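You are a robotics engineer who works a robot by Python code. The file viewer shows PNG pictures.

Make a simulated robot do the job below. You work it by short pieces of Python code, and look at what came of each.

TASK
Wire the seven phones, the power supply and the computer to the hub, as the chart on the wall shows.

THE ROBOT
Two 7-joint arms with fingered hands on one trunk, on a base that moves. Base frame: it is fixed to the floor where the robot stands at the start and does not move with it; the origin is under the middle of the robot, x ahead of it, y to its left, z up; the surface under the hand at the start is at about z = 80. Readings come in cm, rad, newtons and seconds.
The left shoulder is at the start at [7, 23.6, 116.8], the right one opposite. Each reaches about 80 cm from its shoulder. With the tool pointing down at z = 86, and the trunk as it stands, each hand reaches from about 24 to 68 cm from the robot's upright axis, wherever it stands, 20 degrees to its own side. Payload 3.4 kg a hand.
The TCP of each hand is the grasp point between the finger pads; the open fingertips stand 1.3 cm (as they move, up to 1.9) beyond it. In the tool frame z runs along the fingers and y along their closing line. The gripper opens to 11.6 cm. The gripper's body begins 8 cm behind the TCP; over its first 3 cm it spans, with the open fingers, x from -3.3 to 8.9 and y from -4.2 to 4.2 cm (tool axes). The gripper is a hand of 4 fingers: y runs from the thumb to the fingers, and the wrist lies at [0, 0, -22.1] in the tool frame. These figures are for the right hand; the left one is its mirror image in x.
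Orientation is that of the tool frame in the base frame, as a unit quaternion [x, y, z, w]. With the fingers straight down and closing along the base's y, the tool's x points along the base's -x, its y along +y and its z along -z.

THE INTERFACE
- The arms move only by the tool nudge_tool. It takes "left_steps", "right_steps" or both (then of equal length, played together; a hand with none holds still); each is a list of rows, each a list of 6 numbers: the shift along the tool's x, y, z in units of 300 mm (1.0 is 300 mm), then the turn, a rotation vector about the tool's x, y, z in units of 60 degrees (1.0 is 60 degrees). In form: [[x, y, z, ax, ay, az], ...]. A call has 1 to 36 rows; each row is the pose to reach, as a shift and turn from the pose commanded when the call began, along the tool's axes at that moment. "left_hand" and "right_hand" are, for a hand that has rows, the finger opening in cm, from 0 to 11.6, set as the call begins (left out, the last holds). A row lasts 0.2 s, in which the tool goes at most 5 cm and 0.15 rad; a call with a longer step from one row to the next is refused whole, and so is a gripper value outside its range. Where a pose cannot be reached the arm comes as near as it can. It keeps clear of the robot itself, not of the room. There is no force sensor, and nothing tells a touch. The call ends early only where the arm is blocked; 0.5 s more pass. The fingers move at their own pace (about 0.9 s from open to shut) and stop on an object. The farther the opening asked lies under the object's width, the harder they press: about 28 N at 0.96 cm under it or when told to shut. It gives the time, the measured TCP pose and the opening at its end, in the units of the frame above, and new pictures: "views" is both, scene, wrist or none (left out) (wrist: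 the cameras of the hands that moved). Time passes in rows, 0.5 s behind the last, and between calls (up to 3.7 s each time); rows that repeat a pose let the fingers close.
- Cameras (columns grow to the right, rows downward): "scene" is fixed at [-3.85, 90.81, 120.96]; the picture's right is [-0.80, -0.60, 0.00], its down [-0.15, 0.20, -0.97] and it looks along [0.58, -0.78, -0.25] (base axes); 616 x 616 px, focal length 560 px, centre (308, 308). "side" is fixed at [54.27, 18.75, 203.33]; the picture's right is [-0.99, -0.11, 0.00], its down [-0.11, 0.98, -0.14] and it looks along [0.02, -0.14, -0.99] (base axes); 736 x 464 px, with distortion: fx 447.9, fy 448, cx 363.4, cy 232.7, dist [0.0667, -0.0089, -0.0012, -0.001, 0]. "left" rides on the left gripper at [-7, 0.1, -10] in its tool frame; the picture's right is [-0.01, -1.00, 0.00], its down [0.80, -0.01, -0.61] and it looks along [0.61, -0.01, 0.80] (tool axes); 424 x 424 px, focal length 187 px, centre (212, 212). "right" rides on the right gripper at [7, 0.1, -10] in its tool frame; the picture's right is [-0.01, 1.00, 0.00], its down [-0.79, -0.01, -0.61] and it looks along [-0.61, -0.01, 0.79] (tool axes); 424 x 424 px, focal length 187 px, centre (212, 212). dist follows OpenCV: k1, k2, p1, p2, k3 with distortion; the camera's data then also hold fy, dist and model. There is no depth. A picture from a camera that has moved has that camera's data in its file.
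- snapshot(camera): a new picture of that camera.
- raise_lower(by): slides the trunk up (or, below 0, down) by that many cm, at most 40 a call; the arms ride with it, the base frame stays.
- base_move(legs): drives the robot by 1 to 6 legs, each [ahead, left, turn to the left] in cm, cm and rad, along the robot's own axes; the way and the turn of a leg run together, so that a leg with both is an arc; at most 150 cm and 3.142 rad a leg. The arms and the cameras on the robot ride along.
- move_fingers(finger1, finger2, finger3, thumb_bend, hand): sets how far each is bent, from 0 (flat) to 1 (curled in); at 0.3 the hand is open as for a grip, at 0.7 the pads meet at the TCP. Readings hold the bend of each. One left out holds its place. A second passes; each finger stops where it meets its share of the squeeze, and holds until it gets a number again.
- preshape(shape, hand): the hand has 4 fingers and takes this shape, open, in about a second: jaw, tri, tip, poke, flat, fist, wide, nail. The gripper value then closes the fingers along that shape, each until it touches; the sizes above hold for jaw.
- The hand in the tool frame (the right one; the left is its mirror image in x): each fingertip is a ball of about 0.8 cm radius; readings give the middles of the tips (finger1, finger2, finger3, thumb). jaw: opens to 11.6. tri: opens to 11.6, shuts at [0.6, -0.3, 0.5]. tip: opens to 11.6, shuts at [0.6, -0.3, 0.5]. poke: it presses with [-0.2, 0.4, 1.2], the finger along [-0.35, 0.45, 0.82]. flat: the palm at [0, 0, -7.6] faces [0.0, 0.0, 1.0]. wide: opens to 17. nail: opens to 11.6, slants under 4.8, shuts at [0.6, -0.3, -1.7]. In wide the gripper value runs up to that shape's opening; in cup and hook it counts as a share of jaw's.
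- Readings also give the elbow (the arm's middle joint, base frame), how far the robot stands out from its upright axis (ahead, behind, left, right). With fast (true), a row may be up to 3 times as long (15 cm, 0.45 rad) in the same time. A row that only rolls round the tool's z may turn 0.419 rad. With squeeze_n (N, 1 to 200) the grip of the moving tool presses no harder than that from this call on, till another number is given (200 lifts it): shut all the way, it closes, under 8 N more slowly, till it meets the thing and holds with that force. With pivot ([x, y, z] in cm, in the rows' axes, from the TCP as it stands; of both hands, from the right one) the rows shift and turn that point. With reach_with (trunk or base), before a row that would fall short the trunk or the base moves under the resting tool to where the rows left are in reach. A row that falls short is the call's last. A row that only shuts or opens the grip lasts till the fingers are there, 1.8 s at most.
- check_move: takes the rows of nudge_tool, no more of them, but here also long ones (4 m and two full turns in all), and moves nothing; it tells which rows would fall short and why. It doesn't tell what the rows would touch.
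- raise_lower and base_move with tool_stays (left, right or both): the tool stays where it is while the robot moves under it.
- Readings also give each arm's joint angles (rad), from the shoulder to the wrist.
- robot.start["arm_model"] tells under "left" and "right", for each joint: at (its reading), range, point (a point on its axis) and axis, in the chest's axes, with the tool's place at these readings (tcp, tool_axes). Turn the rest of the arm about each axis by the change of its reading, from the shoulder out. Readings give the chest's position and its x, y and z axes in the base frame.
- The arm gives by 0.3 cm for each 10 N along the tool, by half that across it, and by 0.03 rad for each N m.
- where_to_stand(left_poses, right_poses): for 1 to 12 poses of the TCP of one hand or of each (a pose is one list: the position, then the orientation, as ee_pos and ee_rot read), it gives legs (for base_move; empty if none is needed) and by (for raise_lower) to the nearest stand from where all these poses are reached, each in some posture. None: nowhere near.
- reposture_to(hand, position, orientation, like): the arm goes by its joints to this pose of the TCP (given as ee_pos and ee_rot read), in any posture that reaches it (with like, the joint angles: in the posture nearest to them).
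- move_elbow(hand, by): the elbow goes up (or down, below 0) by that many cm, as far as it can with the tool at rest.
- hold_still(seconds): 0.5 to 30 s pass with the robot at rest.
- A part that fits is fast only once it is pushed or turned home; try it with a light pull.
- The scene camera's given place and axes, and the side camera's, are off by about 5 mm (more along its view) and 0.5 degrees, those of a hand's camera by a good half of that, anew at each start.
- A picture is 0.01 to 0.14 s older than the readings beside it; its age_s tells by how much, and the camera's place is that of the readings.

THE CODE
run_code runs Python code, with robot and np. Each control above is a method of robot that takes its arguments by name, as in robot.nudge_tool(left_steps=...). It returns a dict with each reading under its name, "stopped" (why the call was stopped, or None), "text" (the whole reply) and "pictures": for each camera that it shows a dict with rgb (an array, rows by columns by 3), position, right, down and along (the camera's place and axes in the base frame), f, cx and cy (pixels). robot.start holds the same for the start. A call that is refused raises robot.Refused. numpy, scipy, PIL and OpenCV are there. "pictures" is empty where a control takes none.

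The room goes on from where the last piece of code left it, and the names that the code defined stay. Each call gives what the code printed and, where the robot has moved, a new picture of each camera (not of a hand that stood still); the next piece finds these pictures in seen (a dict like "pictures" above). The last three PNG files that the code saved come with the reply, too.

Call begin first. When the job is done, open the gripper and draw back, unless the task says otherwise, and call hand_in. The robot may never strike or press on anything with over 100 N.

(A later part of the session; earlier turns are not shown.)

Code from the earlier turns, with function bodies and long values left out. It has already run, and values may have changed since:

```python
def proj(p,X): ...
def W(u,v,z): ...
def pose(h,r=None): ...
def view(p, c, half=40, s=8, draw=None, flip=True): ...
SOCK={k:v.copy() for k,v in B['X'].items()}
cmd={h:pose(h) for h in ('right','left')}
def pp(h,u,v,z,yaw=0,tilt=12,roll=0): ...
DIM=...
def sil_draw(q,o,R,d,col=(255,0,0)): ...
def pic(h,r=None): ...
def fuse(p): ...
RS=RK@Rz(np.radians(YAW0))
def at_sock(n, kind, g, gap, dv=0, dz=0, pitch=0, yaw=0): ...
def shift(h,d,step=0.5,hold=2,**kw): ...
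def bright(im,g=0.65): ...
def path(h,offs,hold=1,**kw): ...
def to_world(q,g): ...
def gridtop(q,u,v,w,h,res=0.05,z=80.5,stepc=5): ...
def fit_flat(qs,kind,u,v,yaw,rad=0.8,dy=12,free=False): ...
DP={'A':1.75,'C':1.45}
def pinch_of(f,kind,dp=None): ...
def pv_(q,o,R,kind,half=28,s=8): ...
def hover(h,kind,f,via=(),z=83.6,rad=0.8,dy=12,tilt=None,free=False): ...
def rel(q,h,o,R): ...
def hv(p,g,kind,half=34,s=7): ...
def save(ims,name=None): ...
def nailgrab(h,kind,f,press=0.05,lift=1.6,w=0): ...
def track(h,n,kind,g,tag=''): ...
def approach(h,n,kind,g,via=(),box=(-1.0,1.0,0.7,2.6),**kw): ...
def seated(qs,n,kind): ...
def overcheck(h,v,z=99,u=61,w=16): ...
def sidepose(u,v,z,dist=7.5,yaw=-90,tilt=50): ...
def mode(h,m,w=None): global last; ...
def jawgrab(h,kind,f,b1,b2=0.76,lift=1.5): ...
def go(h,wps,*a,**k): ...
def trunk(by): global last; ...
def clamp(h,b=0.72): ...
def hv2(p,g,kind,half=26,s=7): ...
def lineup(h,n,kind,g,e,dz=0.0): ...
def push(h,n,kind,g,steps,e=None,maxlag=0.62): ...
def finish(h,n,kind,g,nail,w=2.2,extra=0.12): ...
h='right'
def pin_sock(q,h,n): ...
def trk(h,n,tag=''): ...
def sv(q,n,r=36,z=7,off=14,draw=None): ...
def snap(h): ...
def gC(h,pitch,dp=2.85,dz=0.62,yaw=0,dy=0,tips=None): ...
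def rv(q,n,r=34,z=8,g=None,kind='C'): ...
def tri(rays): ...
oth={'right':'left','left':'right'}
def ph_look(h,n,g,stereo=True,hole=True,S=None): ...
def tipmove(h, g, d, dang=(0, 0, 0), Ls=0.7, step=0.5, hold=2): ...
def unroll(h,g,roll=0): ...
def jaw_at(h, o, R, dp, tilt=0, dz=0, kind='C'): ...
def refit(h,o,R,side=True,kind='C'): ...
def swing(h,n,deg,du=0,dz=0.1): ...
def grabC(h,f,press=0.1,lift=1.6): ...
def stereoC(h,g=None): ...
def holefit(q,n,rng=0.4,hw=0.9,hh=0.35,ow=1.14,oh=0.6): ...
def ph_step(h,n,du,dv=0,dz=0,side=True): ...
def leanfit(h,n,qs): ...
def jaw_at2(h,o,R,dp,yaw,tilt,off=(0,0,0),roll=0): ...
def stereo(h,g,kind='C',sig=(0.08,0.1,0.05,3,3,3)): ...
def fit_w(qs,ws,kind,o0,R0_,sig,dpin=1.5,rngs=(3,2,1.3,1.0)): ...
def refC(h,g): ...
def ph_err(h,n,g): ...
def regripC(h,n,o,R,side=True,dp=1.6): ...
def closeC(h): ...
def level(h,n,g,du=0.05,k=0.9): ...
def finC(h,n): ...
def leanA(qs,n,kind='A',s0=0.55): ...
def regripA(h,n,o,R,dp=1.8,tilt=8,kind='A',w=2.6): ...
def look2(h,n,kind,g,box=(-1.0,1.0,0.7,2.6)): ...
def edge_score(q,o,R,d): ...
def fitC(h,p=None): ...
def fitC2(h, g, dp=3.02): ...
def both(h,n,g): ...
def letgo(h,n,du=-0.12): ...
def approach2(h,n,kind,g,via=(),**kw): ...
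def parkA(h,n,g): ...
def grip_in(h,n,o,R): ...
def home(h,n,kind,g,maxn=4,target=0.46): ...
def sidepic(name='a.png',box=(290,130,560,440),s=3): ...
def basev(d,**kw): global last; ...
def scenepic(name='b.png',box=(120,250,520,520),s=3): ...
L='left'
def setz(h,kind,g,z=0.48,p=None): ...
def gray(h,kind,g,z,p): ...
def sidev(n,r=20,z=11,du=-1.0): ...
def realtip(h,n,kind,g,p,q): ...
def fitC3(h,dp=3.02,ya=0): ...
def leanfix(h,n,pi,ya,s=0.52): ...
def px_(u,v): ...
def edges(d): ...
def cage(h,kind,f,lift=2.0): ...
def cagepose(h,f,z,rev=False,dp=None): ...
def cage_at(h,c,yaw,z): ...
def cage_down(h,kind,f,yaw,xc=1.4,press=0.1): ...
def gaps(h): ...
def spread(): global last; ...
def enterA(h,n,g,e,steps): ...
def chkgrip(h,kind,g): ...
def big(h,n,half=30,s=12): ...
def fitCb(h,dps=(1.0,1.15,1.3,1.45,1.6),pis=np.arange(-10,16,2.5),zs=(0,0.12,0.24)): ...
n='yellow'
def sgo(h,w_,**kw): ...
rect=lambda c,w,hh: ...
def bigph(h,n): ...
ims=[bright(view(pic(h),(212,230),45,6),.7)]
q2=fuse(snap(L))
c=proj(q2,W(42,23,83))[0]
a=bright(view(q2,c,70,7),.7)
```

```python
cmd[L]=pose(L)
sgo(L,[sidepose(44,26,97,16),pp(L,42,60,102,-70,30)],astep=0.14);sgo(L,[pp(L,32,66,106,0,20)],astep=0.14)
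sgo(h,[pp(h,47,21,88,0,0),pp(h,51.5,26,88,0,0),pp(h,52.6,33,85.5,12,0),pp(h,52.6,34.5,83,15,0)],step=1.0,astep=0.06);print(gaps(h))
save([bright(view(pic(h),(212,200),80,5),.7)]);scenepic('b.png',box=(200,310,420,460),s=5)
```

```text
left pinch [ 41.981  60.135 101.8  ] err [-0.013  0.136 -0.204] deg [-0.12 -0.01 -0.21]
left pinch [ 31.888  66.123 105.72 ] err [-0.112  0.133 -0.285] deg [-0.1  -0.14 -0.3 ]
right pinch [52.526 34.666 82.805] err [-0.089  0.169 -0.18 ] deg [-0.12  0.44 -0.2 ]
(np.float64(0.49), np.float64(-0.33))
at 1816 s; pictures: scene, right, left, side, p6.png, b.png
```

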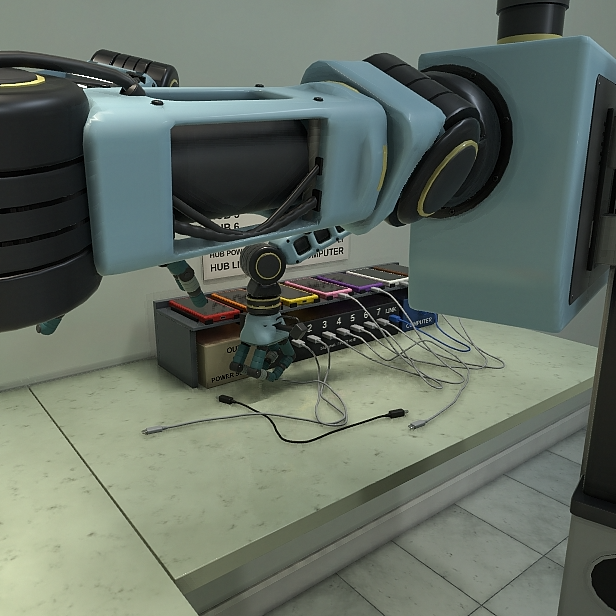

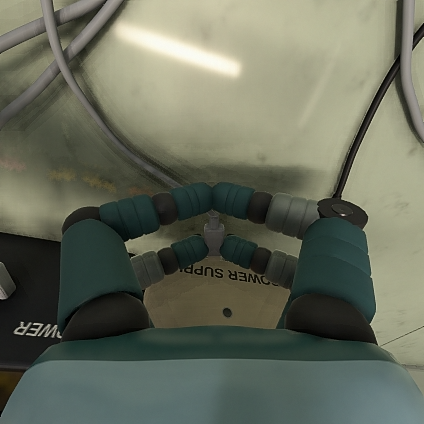

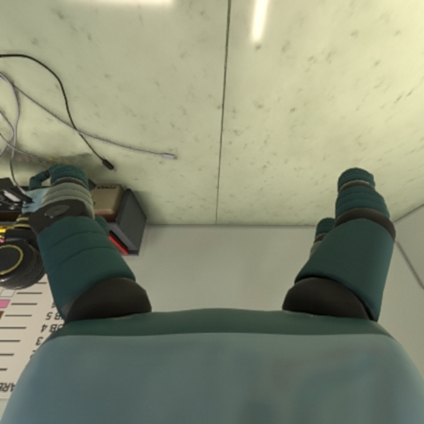

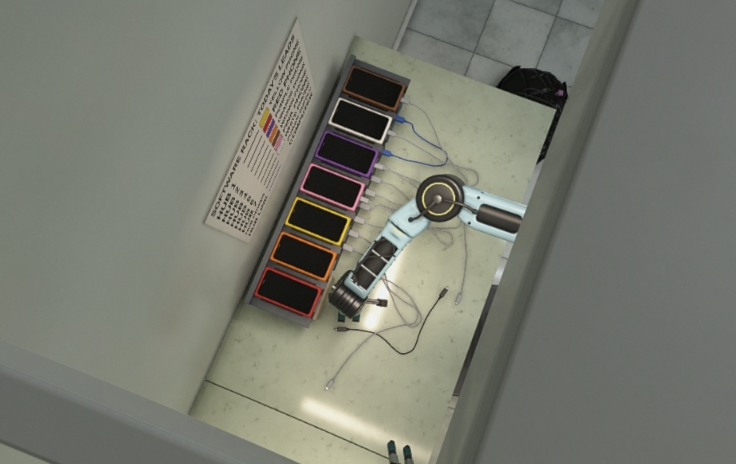

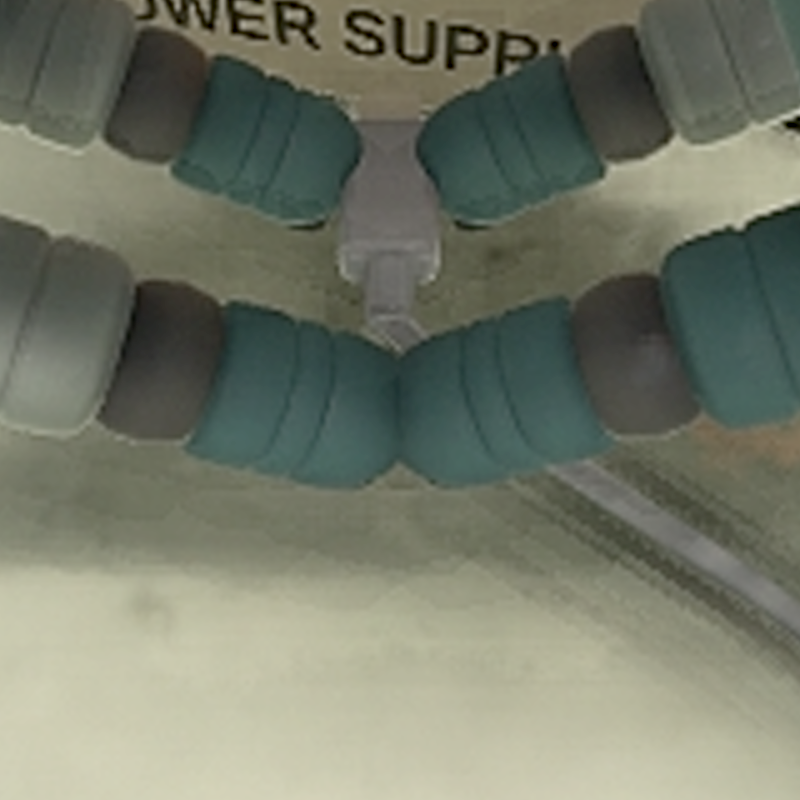

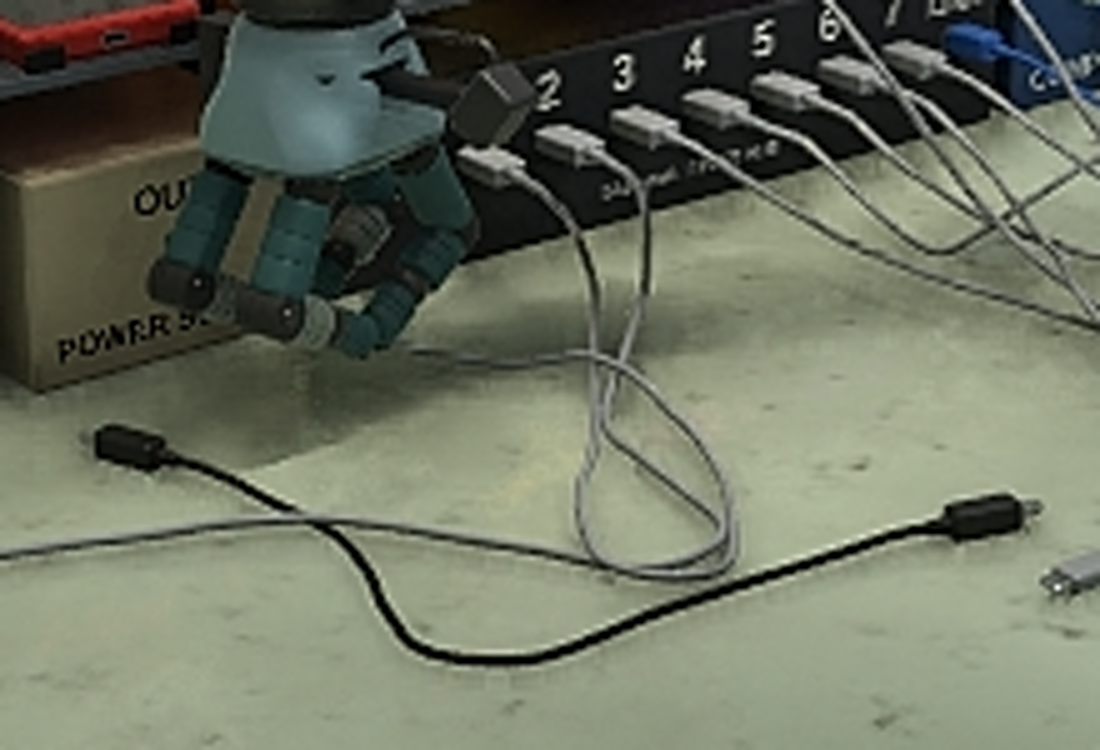

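```python
sgo(h,[pp(h,51.2,36,82.8,40,0),pp(h,50.8,36.5,82.3,52,0)],step=0.7,astep=0.06)
a=bright(view(pic(h),(212,200),80,4),.7)
sgo(h,[pp(h,50.9,36.7,81.1,52,0)],step=0.4,blend=0)
shift(h,[0,0,0],w=1.9,hold=6)
path(h,[(0,0,0.8),(-0.3,-0.4,1.8),(-1.3,-1.7,2.6)],hold=2)
q=fuse(pic(h));f2,(o,R)=fit_flat([q],'C',51.1,37.0,52,rad=1.0,dy=16);print(f2)
save([a,pv_(q,o,R,'C',45,7),bright(gridtop(q,48,34,14,14,0.022,z=80.4,stepc=2),.7)])
```

```text
right pinch [50.861 36.514 82.308] err [0.052 0.018 0.01 ] deg [ 0.03  0.16 -0.15]
right pinch [50.977 36.692 81.158] err [ 0.069 -0.004  0.06 ] deg [ 0.03  0.16 -0.15]
[51.437 36.636 69.007]
Traceback (most recent call last):
  File "code365", line 7, in <module>
    save([a,pv_(q,o,R,'C',45,7),bright(gridtop(q,48,34,14,14,0.022,z=80.4,stepc=2),.7)])
                                       ~~~~~~~^^^^^^^^^^^^^^^^^^^^^^^^^^^^^^^^^^^^
  File "code49", line 8, in gridtop
    im=top(q,u,v,z,w,h,res).copy();ny,nx=im.shape[:2]
       ~~~^^^^^^^^^^^^^^^^^
  File "code18", line 27, in top
    def top(p,u,v,z,w,h,res=0.02): return rect(p,(u,v,z),(0,-1,0),(-1,0,0),w,h,res)
                                          ~~~~^^^^^^^^^^^^^^^^^^^^^^^^^^^^^^^^^^^^^
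TypeError: <lambda>() takes 3 positional arguments but 7 were given
at 1825 s; pictures: scene, right, side
```

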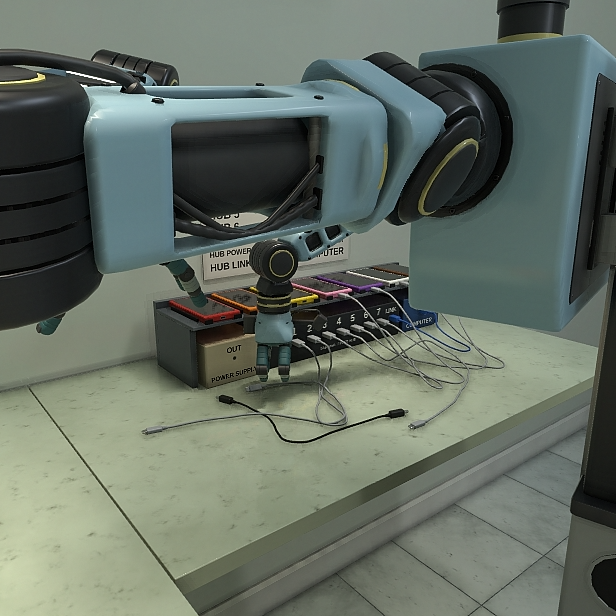

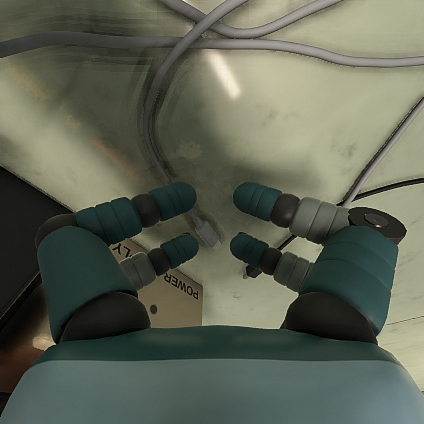

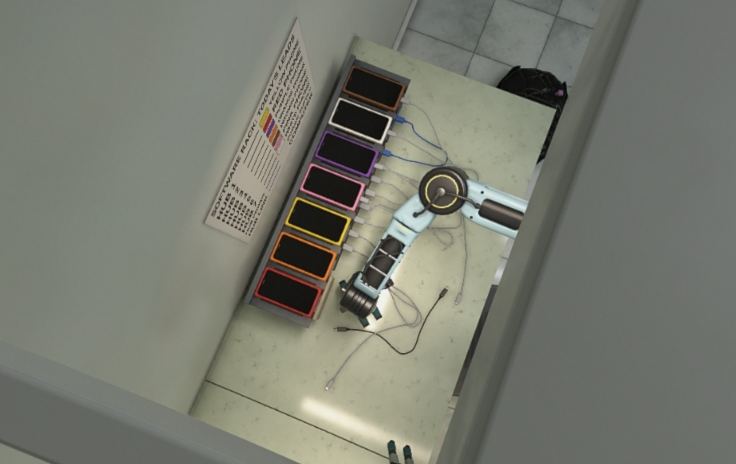

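```python
import linecache,ast
src=''.join(linecache.getlines('code18'))
for nd in ast.parse(src).body:
    if isinstance(nd,ast.FunctionDef) and nd.name=='rect':
        s_=ast.get_source_segment(src,nd);print(s_);exec(s_,globals())
# any later redefinition?
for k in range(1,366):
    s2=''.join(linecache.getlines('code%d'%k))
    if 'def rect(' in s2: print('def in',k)
save([a,pv_(q,o,R,'C',45,7),bright(gridtop(q,48,34,14,14,0.022,z=80.4,stepc=2),.7)])
```

```text
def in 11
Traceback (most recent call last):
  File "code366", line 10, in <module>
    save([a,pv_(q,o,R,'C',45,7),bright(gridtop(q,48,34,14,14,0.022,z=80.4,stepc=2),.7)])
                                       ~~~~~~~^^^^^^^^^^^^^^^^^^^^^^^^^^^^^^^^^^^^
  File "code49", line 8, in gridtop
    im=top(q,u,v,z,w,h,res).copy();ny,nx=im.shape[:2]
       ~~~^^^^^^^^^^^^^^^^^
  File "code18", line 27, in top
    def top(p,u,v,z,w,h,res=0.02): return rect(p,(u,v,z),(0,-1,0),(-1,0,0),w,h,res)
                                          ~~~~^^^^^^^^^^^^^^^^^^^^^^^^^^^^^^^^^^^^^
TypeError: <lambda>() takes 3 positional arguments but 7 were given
at 1825 s; pictures: none, as the robot has not moved
```

```python
src=''.join(linecache.getlines('code11'))
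for nd in ast.parse(src).body:
    if isinstance(nd,ast.FunctionDef) and nd.name=='rect':
        s_=ast.get_source_segment(src,nd);print(s_);exec(s_,globals())
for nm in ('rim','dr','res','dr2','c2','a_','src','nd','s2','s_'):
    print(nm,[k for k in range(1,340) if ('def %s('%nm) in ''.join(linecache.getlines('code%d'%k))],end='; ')
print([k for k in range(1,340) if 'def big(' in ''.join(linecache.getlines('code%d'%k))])
save([a,pv_(q,o,R,'C',45,7),bright(gridtop(q,48,34,14,14,0.022,z=80.4,stepc=2),.7)])
```

```text
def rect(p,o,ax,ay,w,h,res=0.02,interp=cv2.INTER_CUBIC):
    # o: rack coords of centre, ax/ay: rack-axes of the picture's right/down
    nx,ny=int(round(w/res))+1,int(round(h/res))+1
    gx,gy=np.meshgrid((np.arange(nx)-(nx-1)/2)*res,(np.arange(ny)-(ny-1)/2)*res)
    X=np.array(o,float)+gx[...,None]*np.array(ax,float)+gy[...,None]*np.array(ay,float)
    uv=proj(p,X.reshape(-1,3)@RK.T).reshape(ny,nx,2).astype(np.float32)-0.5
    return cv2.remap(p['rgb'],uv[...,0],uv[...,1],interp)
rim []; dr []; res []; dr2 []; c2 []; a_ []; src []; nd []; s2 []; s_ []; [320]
at 1825 s; pictures: p0.png
```

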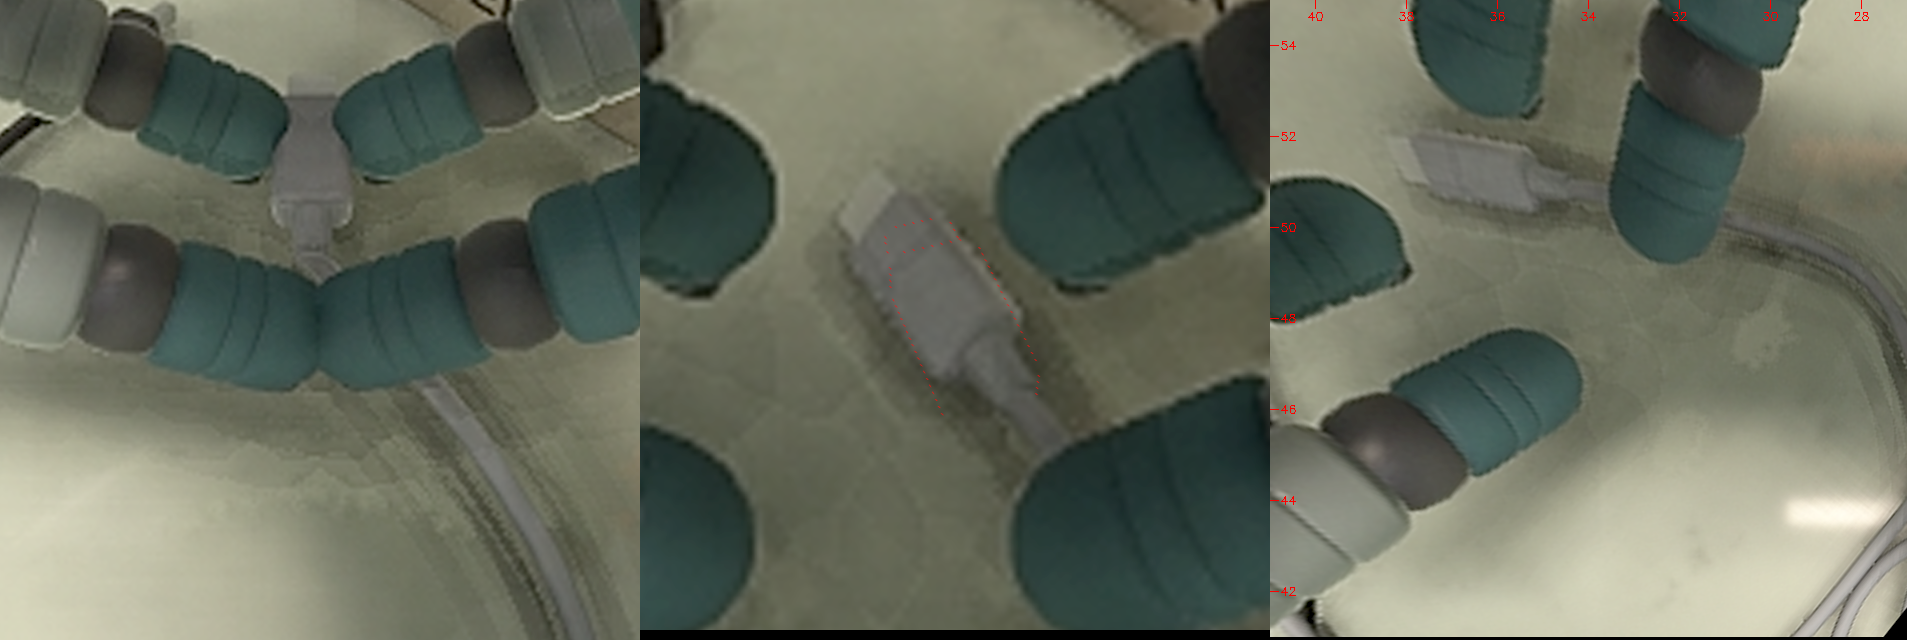

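```python
f2,(o,R)=fit_flat([q],'C',51.45,37.5,80,rad=0.4,dy=6);print(f2)
im0=pv_(q,o,R,'C',40,7)
pc=np.array(pinch_of(f2,'C',2.8));print(pc)
sgo(h,[pp(h,*pc,82.2,50,0)],step=0.8)
q=fuse(pic(h));f3,(o,R)=fit_flat([q],'C',*f2,rad=0.4,dy=4);print(f3,rel(q,h,o,R).round(2))
save([im0,pv_(q,o,R,'C',45,7)])
```

```text
[51.404 37.424 80.352]
[50.935 34.664]
right pinch [50.946 34.53  82.26 ] err [ 0.015 -0.137  0.06 ] deg [0.   0.   0.15]
[51.432 37.269 78.431] [-2.74 -0.14  1.83]
at 1826 s; pictures: scene, right, side, p1.png
```

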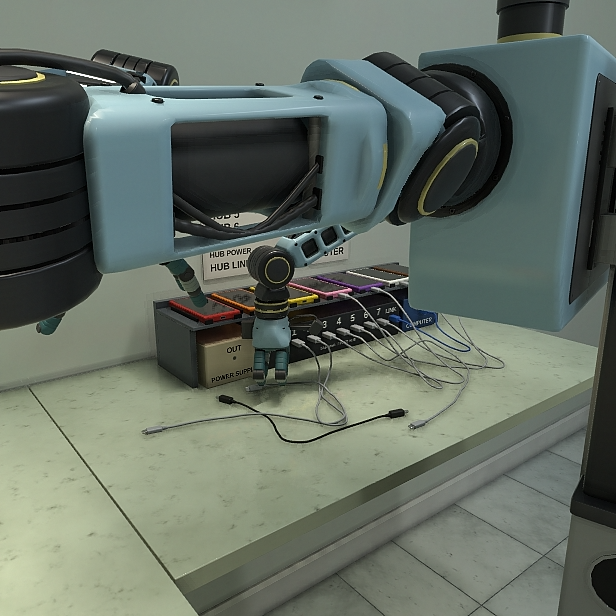

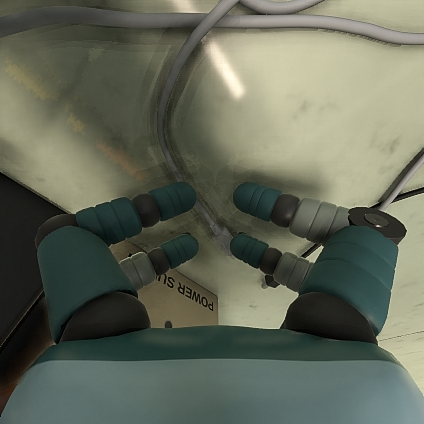

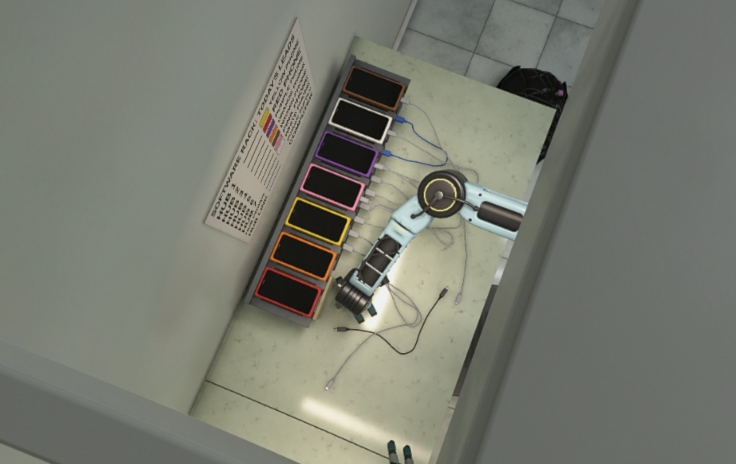

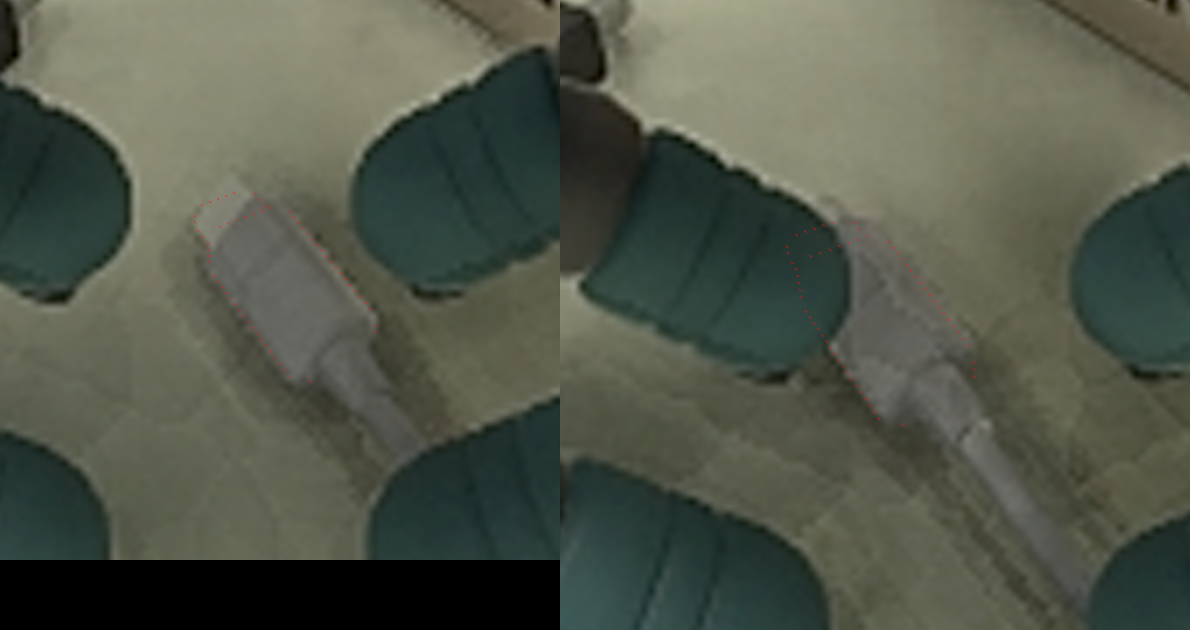

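```python
sgo(h,[pp(h,50.8,34.45,81.2,50,0),pp(h,50.8,34.45,80.8,50,0)],step=0.4,blend=0)
shift(h,[0,0,0],w=0,squeeze_n=5,hold=6);print(gaps(h))
sgo(h,[pp(h,50.5,34.6,81.1,50,0),pp(h,48.0,35.3,81.1,45,0),pp(h,47.9,35.3,80.95,45,0)],step=0.6,blend=0);print(gaps(h))
a=bright(view(pic(h),(212,215),60,5),.7)
shift(h,[0,0,0],w=1.9,hold=6)
path(h,[(0,0,0.8),(0,0,2.0)],hold=1)
sgo(h,[pp(h,48.2,37,84.5,75,0)],step=1)
q=fuse(pic(h));save([a,bright(gridtop(q,47,35,14,12,0.02,z=80.4,stepc=1),.7)])
```

```text
right pinch [50.889 34.461 80.924] err [0.096 0.01  0.12 ] deg [ 0.06 -0.1   0.15]
(np.float64(-0.3), np.float64(-0.55))
right pinch [47.92  35.218 81.053] err [ 0.023 -0.093  0.11 ] deg [-0.35 -0.07  0.03]
(np.float64(-0.3), np.float64(-0.55))
right pinch [48.401 36.995 84.53 ] err [ 0.204 -0.015  0.04 ] deg [-0.32 -0.    0.09]
at 1836 s; pictures: scene, right, side, p2.png
```

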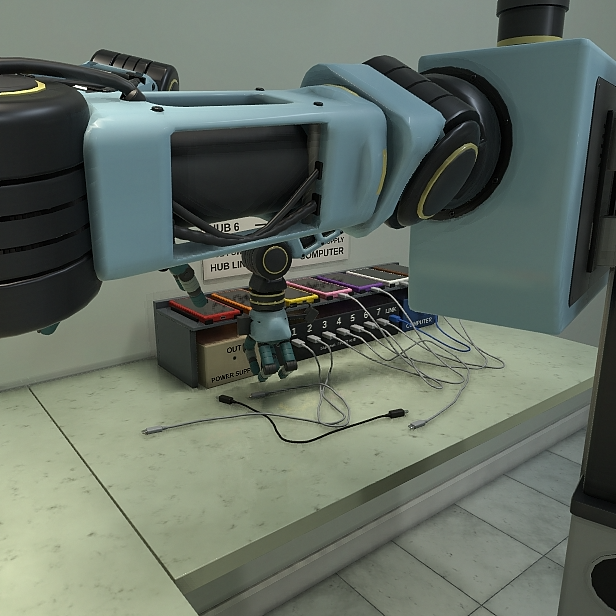

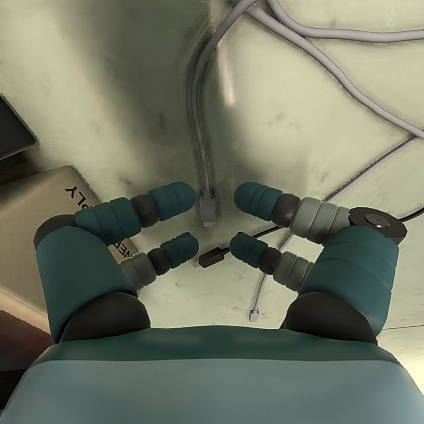

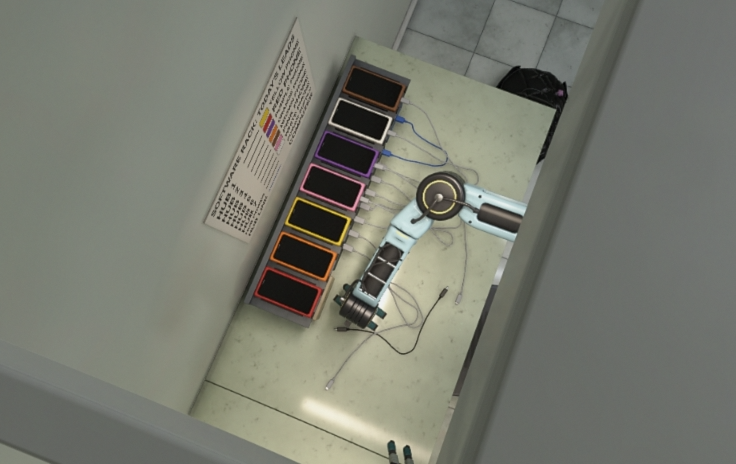

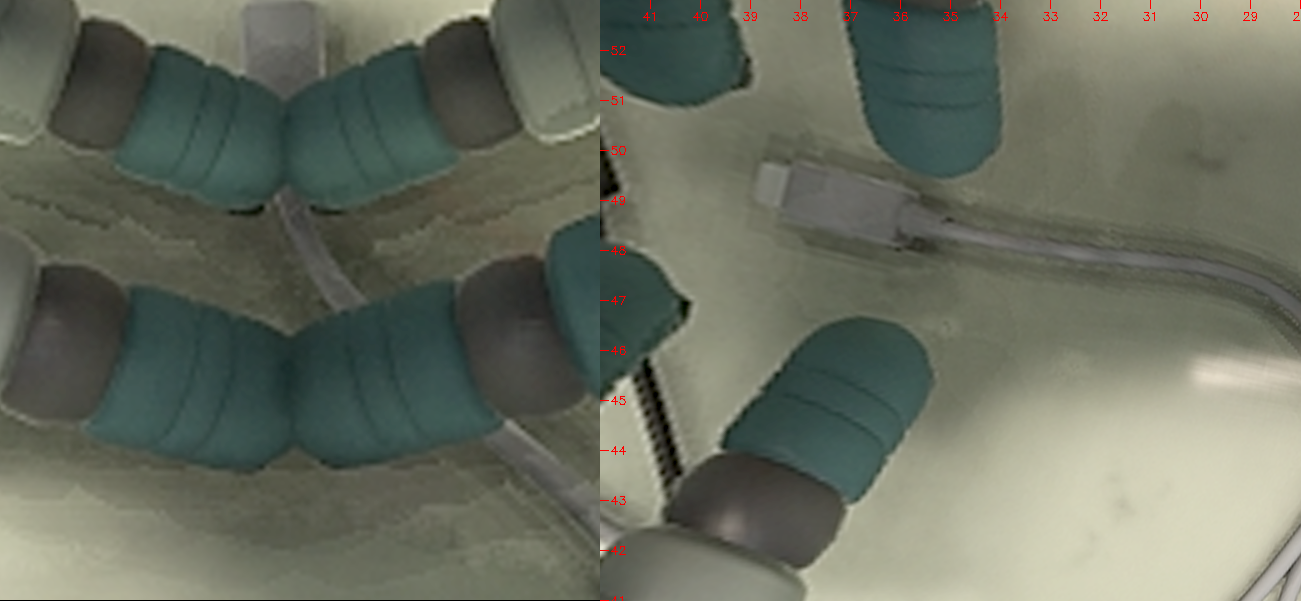

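```python
DP['C']=2.85;shift(h,[0,0,0],w=1.6,hold=4)
f=hover(h,'C',np.array([49.1,38.1,78.]),[],z=83,tilt=0,rad=0.5,dy=6)
g,ims=grabC(h,f);save(ims)
```

```text
right pinch [48.582 35.204 82.891] err [ 0.075 -0.107 -0.11 ] deg [ 0.01 -0.16 -0.14]
plug [49.21 38.01 76.9 ] moved [ 0.11 -0.09 -1.1 ]
pinch in plug frame [-2.74 -0.1   1.36] yaw 76.0
down [-2.79 -0.06  0.41] read-cmd z 0.08
shut gaps -0.37 -0.41
in hand: shift [-0.016  0.044 -0.002] roll,pitch,yaw [ 0.  -0.5 -0.8] n 34 med px 0.22
  start (0, 0, -0.06) pinch in plug [-2.98  0.01  0.68] gaps -0.37 -0.27 pitch up 0.5
at 1844 s; pictures: scene, right, side, p3.png, p4.png
```

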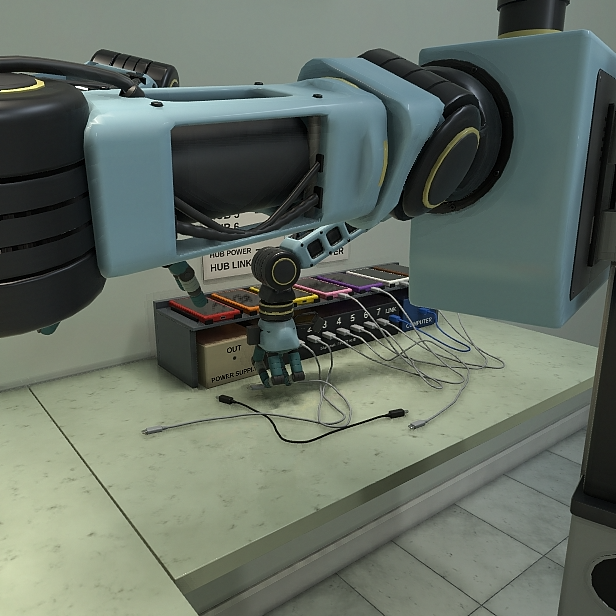

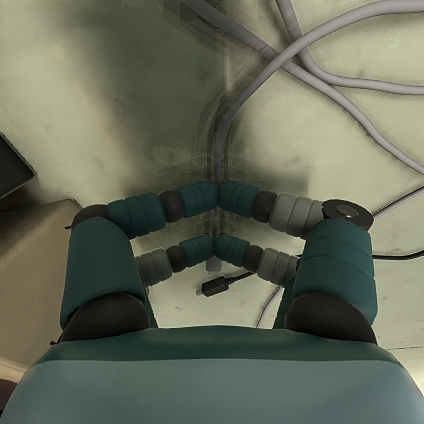

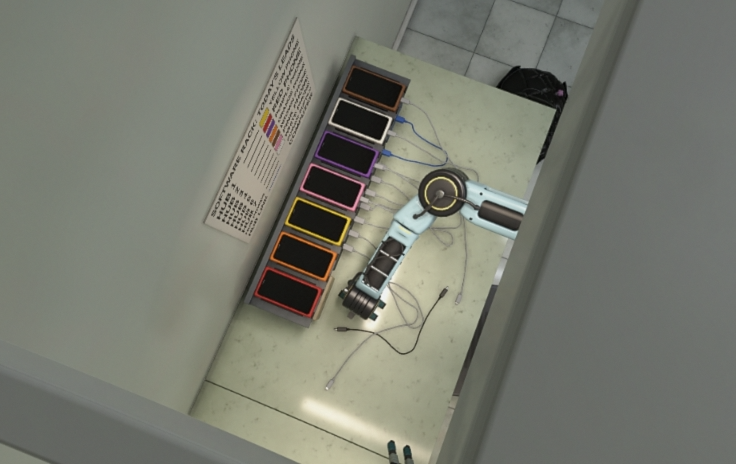

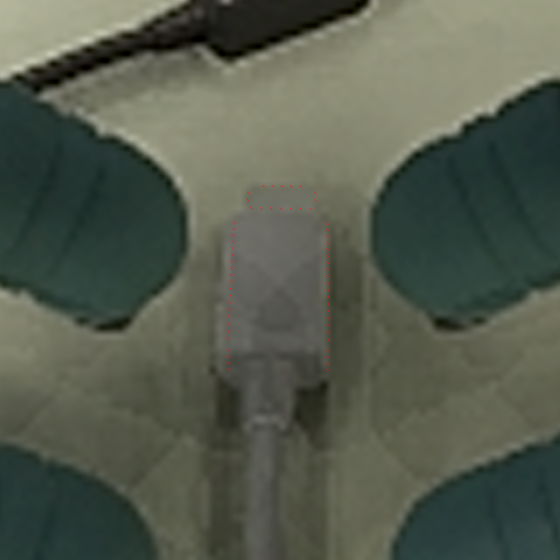

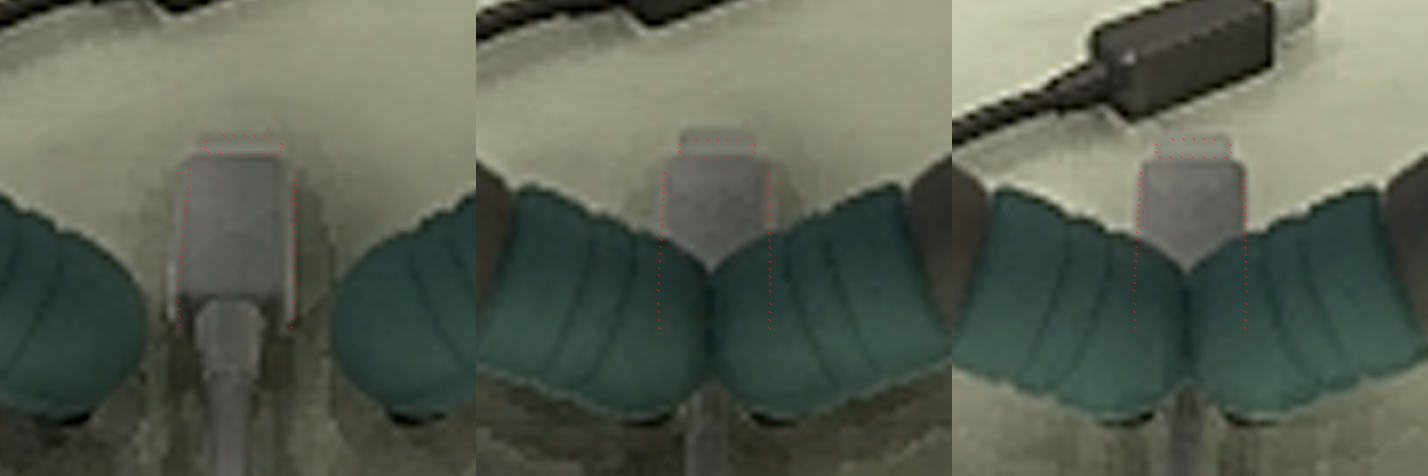

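```python
sgo(h,[pp(h,49,34,86.5,55,0),pp(h,50,29,91,25,0),pp(h,51,22,95,0,0),pp(h,55.0,19.5,95.7,0,0),pp(h,52,19.5,95,0,0)],step=1.0,astep=0.07);print(gaps(h))
g=fitC3(h);save([hv(pic(h),g,'C')]);scenepic('b.png',box=(220,270,440,460),s=4)
```

```text
right pinch [51.938 19.441 95.077] err [-0.065 -0.058  0.08 ] deg [-0.13  0.1  -0.14]
(np.float64(-0.37), np.float64(-0.27))
in hand: shift [-0.    -0.051 -0.   ] roll,pitch,yaw [-0.  -0.2  0. ] n 32 med px 0.21
  pitch up 1.5 (np.float64(1.25), -0.06)
at 1851 s; pictures: scene, right, side, p5.png, b.png
```

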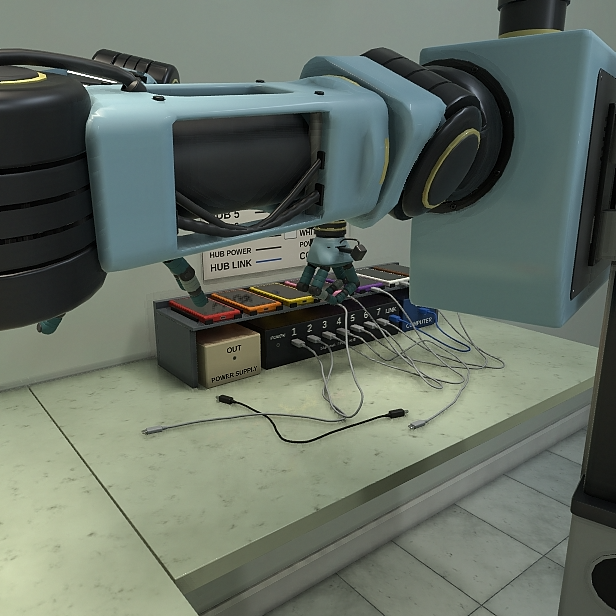

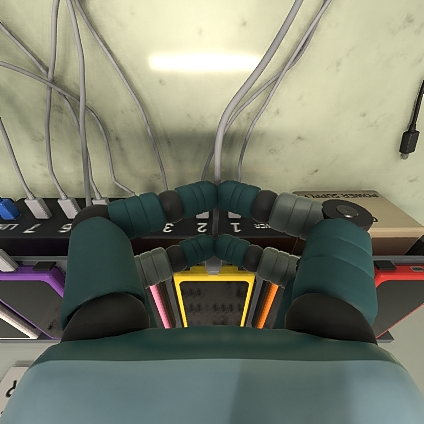

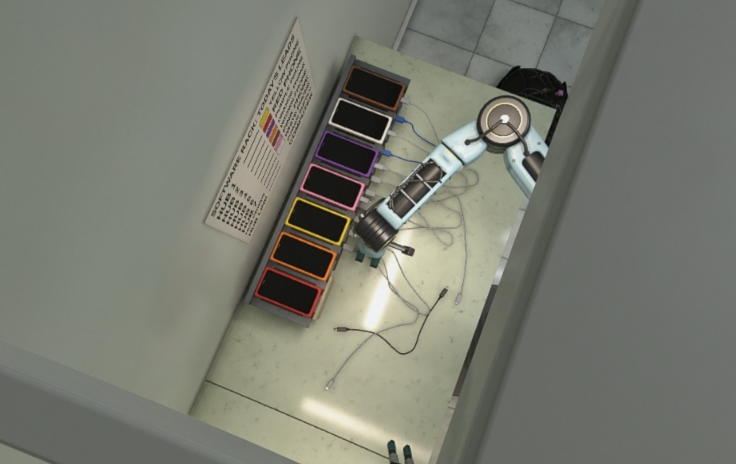

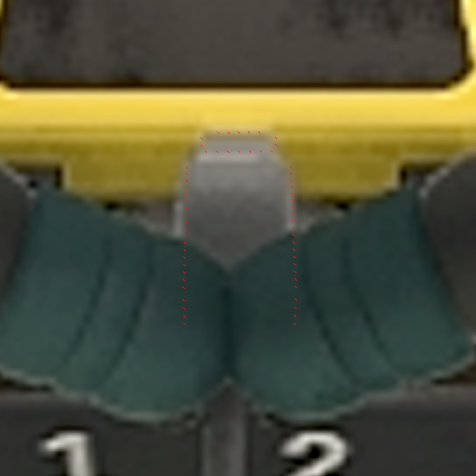

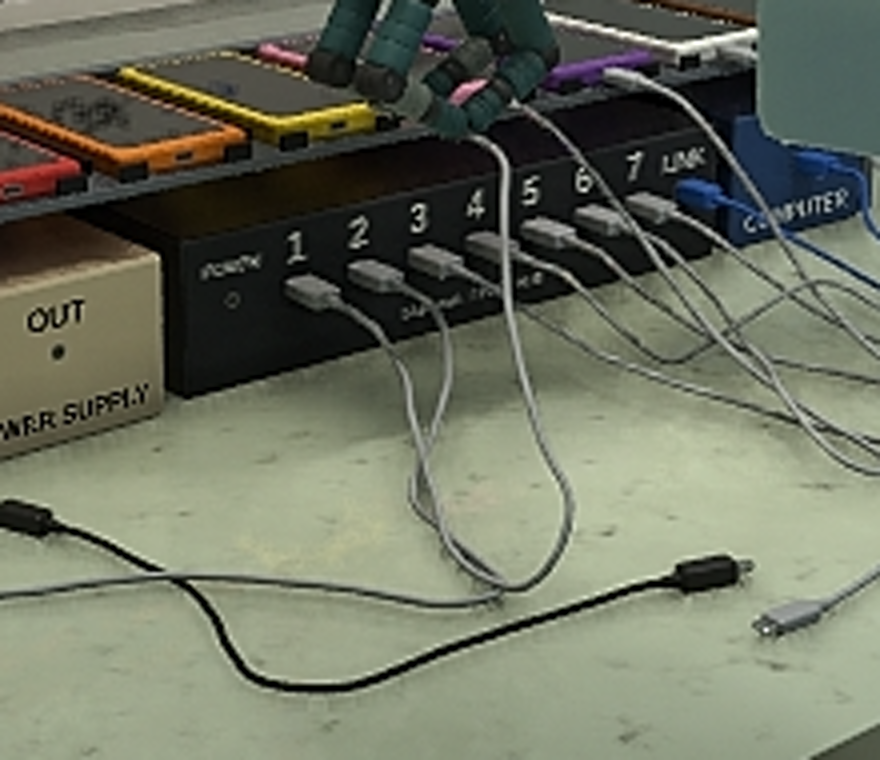

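```python
sgo(h,[at_sock(n,'C',g,3.0,dz=0.1)],step=0.8,astep=0.06)
sgo(L,[pp(L,44,55,102,-70,30)],astep=0.14);sgo(L,[sidepose(45,19.5,93.5,13)],astep=0.14)
sgo(h,[at_sock(n,'C',g,1.6,dz=0.03)],step=0.6,astep=0.06)
def both2(h,n,g):
    p=pic(h);q=fuse(p);q2=fuse(snap(oth[h]));o,R=to_world(q,g);d=DIM['C'];S=W(*SOCK[n])
    rc=np.array([S+RS@np.array([0,a*0.55,b*0.28]) for a,b in ((1,1),(-1,1),(-1,-1),(1,-1),(1,1))])
    return [bright(view(q,proj(q,o+R[:,0]*0.5)[0],22,13,sil_draw(q,o,R,d)+[(proj(q,rc),(0,255,0))]),.7),bright(view(q2,proj(q2,o+R[:,0]*0.3)[0],18,16,sil_draw(q2,o,R,d)+[(proj(q2,rc),(0,255,0))]),.65),bright(view(q2,proj(q2,o+R[:,0]*0.3)[0],18,16),.65)]
e=ph_err(h,n,g);save(both2(h,n,g))
```

```text
right pinch [51.168 19.823 93.347] err [ 0.063  0.229 -0.033] deg [ 0.05 -0.19  0.23]
left pinch [ 44.056  55.016 101.982] err [ 0.061  0.015 -0.024] deg [-0.16 -0.08 -0.12]
left pinch [45.004 31.066 93.491] err [ 0.01   0.105 -0.2  ] deg [-0.2  -0.03 -0.19]
right pinch [52.504 19.545 93.352] err [-0.005 -0.034  0.047] deg [ 0.27 -0.05  0.21]
 tip vs hole (mono, fixed g) [-1.58 -0.1   0.  ] score 0.8 hole [0.13 0.13]
at 1859 s; pictures: scene, right, left, side, p6.png
```

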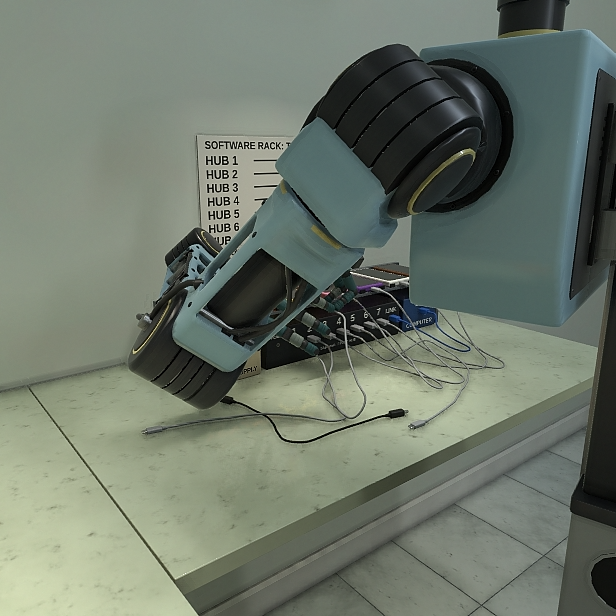

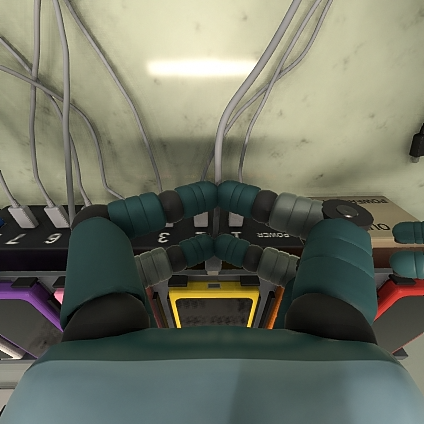

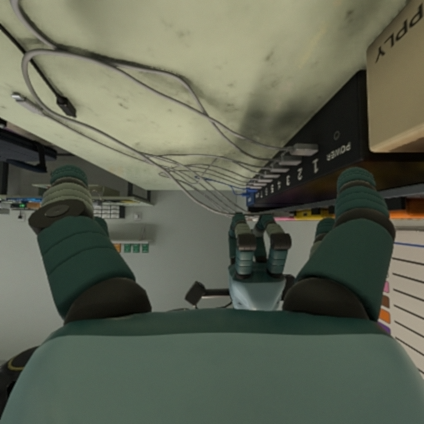

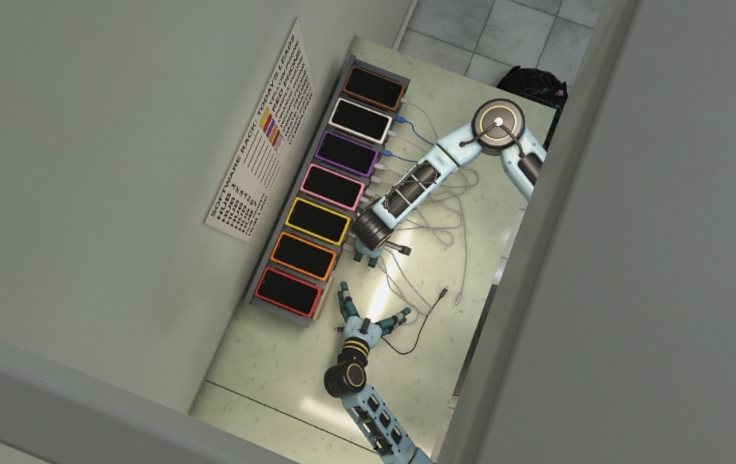

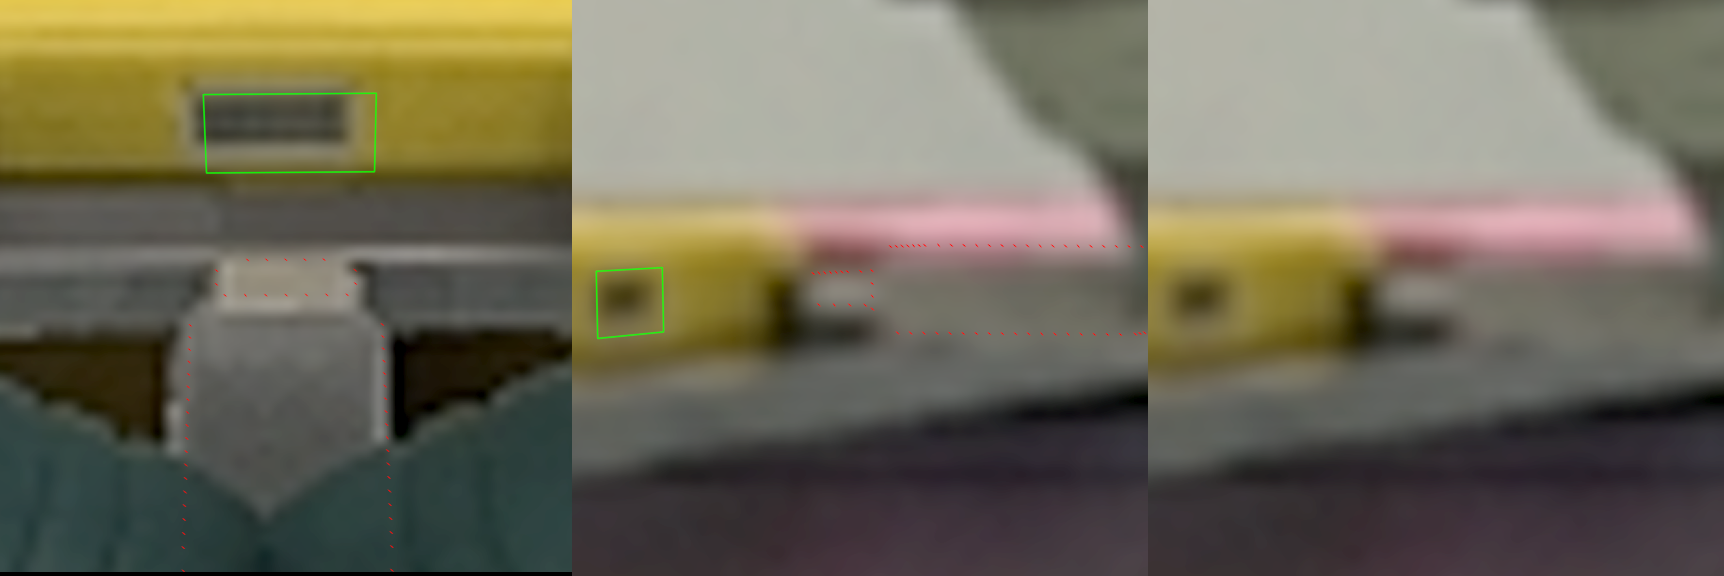

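```python
shift(h,[1.15,0.1,0],step=0.4)
e=ph_err(h,n,g);save(both2(h,n,g))
```

```text
tip vs hole (mono, fixed g) [-0.39  0.06 -0.19] score 0.62 hole [-0.01  0.28]
at 1860 s; pictures: scene, right, side, p0.png
```

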